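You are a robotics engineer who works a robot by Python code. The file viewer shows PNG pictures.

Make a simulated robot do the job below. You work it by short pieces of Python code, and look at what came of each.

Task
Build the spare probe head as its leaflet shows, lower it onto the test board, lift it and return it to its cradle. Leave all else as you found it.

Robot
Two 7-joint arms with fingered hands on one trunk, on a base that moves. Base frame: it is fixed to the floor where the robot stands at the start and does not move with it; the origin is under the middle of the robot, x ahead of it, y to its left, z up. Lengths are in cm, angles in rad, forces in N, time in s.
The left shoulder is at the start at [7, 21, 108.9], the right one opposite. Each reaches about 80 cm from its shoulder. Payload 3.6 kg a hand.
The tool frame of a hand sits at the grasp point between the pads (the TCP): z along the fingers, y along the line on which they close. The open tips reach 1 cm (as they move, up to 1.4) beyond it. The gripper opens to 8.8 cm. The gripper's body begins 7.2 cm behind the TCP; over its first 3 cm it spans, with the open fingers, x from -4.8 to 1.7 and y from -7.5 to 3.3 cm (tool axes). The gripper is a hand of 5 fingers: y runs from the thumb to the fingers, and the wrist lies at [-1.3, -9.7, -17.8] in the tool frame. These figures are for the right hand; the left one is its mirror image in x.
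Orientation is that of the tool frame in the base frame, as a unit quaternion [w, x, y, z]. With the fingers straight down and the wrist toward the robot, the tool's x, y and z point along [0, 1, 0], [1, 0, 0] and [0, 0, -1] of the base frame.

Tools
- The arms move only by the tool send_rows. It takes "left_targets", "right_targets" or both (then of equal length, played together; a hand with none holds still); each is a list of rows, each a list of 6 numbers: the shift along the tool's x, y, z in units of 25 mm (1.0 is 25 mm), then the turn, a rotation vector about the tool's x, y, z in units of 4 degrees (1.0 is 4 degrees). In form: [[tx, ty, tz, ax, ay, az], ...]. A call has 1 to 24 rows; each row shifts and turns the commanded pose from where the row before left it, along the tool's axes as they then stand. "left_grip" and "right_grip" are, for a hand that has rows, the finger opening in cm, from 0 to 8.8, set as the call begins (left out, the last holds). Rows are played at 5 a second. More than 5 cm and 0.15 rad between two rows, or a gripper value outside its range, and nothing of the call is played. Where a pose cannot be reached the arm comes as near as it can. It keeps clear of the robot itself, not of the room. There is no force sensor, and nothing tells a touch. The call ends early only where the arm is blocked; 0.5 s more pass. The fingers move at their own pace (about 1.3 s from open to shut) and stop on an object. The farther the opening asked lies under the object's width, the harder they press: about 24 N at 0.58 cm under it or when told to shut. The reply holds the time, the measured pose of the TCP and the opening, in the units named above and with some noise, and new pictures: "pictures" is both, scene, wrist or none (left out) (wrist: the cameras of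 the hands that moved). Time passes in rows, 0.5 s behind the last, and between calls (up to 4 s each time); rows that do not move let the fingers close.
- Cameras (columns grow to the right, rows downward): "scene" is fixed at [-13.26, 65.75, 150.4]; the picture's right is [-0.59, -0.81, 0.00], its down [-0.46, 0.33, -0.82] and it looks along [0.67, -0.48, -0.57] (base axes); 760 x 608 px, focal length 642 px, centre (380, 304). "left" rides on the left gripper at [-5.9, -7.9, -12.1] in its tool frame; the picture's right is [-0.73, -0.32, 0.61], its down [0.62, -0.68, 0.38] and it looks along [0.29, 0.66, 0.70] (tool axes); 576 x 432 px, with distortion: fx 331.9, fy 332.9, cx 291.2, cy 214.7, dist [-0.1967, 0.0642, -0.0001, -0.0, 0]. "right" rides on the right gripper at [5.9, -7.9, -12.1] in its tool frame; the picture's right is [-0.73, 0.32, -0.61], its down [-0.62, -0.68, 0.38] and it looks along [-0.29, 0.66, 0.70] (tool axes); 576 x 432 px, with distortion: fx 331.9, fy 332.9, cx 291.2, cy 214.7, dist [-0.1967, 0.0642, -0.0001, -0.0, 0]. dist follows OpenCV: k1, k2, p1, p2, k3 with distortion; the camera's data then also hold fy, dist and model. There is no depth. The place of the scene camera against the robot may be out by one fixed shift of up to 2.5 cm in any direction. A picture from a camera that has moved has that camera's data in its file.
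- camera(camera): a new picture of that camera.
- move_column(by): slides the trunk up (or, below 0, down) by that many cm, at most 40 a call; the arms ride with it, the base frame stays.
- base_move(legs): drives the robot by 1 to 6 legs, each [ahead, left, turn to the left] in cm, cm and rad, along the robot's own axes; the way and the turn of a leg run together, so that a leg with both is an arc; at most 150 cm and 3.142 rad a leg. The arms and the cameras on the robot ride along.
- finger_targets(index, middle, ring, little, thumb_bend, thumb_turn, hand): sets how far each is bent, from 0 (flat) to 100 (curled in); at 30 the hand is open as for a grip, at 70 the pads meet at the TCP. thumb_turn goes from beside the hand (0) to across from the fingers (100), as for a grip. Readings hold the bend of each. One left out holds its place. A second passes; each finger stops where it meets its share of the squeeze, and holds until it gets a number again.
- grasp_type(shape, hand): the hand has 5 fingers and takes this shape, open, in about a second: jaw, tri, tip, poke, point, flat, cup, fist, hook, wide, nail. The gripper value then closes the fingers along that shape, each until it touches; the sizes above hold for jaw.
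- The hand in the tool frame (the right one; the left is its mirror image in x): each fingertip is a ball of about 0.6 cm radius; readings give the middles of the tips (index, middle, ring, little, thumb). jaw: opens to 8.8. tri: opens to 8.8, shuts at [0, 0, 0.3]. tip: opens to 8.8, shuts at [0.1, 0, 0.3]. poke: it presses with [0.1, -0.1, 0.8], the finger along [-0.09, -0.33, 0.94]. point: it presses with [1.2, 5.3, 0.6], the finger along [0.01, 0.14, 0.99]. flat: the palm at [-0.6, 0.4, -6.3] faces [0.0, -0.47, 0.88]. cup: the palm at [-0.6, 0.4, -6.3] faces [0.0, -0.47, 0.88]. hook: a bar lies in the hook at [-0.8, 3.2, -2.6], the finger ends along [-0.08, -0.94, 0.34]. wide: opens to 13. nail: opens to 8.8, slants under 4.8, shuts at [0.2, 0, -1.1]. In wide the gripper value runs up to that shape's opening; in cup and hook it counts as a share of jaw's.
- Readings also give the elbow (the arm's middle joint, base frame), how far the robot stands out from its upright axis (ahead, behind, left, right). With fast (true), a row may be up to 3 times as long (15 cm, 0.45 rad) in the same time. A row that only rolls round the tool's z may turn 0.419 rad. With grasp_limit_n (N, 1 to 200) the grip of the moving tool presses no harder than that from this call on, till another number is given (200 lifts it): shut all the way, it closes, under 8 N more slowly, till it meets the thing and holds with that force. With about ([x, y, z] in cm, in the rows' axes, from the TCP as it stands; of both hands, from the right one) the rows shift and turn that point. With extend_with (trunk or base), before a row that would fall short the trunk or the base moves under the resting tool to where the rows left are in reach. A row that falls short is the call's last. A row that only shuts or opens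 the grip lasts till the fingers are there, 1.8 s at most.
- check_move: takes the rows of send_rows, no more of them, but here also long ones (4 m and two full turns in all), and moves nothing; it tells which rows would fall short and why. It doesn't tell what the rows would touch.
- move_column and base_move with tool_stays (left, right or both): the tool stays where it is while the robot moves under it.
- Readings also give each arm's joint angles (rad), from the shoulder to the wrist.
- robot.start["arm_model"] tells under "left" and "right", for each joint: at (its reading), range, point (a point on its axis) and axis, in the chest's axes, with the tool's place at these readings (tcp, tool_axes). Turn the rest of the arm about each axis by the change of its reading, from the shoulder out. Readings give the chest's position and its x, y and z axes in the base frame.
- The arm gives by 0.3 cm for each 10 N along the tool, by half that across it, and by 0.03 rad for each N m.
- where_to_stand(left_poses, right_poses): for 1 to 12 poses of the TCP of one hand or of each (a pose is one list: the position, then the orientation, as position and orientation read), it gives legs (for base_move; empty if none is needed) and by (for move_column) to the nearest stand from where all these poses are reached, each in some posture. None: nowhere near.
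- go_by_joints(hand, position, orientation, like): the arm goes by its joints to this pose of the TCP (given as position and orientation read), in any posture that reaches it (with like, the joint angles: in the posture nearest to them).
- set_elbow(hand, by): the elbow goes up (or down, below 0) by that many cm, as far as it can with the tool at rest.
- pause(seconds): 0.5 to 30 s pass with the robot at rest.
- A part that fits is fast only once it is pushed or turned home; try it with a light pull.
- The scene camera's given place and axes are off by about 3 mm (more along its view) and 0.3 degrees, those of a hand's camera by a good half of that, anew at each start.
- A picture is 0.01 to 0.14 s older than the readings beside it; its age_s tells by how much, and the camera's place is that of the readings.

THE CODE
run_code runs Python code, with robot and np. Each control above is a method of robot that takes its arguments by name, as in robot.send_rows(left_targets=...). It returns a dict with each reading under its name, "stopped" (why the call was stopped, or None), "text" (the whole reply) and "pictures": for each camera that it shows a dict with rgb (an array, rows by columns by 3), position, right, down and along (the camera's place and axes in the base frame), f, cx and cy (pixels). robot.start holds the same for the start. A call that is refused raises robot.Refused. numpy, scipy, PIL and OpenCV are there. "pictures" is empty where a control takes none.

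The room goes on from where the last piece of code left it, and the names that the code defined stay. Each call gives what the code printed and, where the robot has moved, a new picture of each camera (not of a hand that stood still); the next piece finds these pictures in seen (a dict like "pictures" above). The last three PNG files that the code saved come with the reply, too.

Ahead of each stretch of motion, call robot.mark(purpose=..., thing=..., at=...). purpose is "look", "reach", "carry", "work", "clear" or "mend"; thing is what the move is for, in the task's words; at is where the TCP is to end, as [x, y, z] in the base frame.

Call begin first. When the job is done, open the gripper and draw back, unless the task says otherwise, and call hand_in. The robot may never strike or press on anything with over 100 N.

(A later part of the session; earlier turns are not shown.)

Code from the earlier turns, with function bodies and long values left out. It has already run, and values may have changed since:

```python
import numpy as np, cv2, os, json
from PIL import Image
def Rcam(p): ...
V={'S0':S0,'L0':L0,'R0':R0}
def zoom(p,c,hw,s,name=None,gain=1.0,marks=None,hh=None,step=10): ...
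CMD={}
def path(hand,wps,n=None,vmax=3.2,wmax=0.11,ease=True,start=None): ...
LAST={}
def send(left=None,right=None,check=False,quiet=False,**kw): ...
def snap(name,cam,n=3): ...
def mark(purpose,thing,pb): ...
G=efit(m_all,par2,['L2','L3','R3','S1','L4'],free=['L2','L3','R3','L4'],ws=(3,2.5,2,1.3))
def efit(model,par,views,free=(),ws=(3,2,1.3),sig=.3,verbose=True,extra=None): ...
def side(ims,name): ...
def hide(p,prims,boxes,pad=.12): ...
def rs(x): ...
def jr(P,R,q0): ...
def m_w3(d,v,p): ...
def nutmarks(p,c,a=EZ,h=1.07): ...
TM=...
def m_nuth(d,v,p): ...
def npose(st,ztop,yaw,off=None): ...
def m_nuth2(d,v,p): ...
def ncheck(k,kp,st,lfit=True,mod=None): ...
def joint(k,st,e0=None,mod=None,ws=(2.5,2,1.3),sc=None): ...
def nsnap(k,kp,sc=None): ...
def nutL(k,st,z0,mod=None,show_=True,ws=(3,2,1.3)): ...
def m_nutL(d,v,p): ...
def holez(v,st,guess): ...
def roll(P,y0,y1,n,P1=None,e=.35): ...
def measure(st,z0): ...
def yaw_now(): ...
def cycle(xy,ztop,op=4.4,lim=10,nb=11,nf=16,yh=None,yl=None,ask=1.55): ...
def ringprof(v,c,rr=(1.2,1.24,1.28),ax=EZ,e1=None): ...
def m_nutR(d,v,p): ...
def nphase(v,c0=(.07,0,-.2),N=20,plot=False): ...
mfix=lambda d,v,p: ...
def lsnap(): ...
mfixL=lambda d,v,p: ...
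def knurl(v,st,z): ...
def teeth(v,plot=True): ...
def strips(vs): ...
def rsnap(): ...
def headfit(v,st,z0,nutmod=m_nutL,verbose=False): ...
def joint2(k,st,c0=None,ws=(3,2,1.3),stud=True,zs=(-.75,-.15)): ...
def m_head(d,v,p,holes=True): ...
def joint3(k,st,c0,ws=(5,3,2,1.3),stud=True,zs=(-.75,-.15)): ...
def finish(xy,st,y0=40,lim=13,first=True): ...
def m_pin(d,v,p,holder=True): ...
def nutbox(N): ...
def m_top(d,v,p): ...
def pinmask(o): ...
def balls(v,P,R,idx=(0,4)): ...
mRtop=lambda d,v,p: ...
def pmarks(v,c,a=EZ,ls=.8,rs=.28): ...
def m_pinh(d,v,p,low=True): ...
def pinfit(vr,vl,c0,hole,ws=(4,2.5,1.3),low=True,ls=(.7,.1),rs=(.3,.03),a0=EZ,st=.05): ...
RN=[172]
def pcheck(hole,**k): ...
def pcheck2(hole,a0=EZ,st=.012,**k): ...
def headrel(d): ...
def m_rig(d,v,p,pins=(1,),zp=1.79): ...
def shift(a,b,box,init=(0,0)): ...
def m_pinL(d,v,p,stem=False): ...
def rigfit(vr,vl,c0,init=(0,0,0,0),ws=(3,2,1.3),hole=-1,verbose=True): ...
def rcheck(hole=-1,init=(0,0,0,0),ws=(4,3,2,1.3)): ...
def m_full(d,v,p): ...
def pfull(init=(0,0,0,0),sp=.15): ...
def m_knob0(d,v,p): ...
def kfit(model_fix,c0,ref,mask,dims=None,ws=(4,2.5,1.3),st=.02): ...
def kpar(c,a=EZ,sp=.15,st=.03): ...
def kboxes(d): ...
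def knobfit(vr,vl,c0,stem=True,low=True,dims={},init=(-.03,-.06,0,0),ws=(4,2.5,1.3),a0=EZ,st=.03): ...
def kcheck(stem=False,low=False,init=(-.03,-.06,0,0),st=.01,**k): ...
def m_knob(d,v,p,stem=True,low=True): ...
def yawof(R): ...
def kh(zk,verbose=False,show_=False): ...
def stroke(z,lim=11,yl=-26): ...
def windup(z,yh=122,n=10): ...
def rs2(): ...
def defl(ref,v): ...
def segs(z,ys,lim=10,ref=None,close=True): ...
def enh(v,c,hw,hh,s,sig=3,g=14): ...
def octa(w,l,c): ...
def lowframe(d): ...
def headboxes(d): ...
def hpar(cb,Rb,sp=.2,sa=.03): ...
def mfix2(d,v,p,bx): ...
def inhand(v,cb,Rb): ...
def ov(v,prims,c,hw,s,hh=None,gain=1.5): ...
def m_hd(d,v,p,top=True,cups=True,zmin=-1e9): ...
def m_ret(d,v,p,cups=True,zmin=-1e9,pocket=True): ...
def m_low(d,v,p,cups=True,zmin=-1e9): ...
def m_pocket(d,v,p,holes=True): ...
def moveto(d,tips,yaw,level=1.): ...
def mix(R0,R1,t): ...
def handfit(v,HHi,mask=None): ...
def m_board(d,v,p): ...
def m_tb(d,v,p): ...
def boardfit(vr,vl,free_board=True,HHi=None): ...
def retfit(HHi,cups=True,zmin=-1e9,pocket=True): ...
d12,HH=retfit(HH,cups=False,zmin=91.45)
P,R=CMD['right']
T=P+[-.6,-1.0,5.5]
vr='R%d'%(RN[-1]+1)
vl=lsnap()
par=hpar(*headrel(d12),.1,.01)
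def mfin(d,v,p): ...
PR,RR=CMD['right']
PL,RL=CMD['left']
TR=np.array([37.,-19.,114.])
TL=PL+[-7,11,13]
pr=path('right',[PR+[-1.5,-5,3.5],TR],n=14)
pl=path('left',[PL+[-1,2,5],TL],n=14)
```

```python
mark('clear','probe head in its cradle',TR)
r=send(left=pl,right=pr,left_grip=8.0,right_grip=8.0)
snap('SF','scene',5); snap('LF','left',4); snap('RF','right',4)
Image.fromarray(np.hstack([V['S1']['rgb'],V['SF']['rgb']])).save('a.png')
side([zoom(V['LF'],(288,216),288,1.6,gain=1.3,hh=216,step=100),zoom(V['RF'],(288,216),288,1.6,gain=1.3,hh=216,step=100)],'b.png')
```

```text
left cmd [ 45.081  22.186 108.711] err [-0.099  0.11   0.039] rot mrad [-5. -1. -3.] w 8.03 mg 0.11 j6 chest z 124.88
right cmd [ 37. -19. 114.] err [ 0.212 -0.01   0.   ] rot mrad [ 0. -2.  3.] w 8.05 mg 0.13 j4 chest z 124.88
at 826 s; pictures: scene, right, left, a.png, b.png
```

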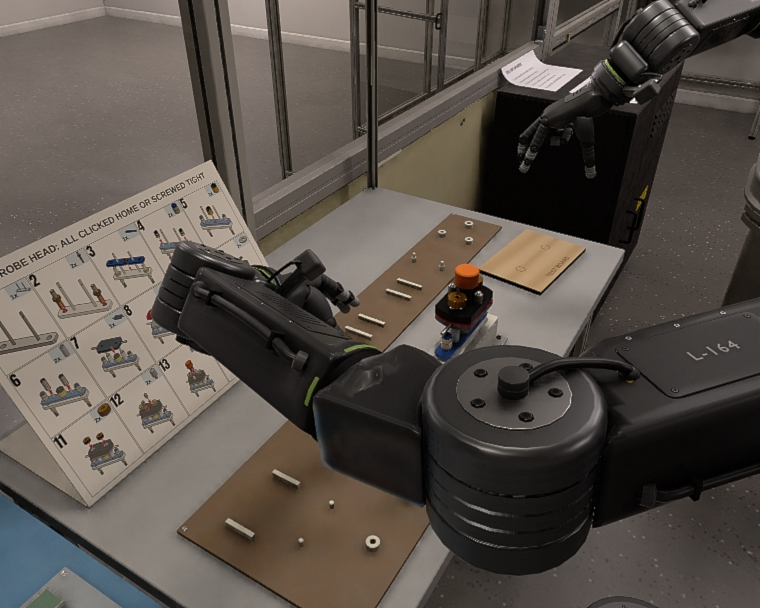

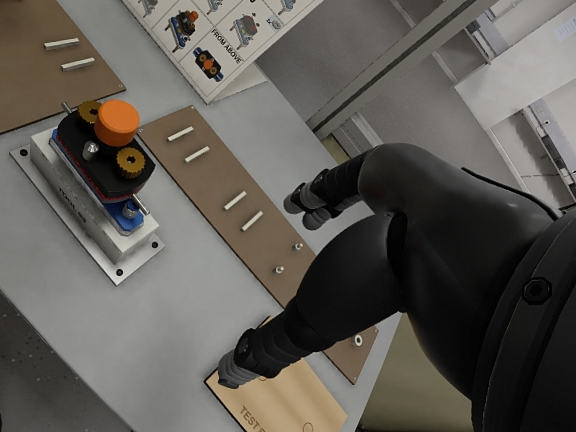

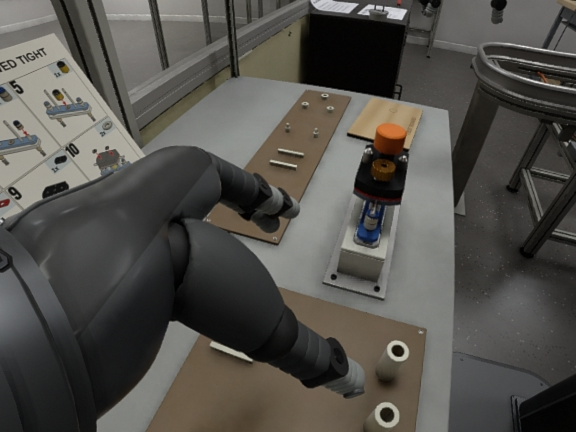

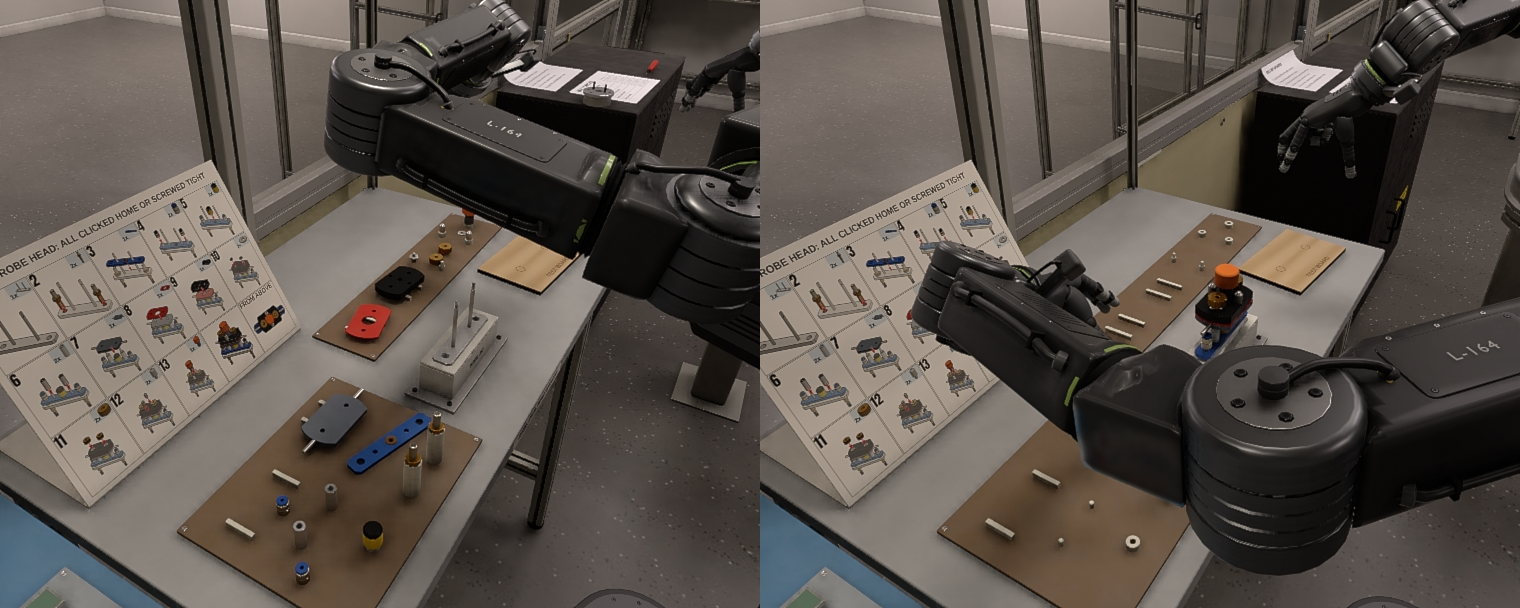

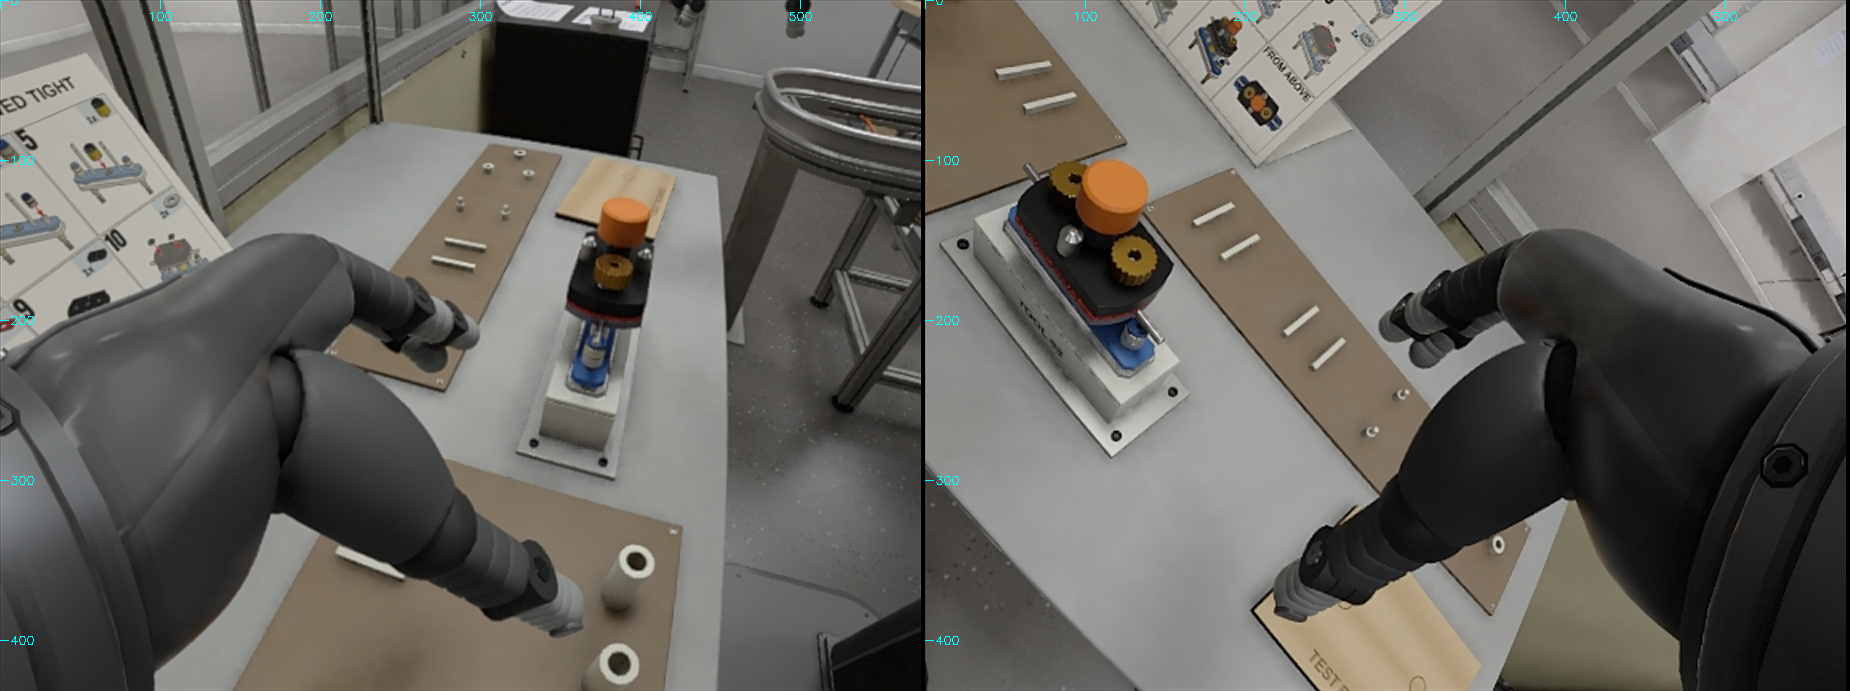

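Request:
hand_in()

```text
Handed in.
```

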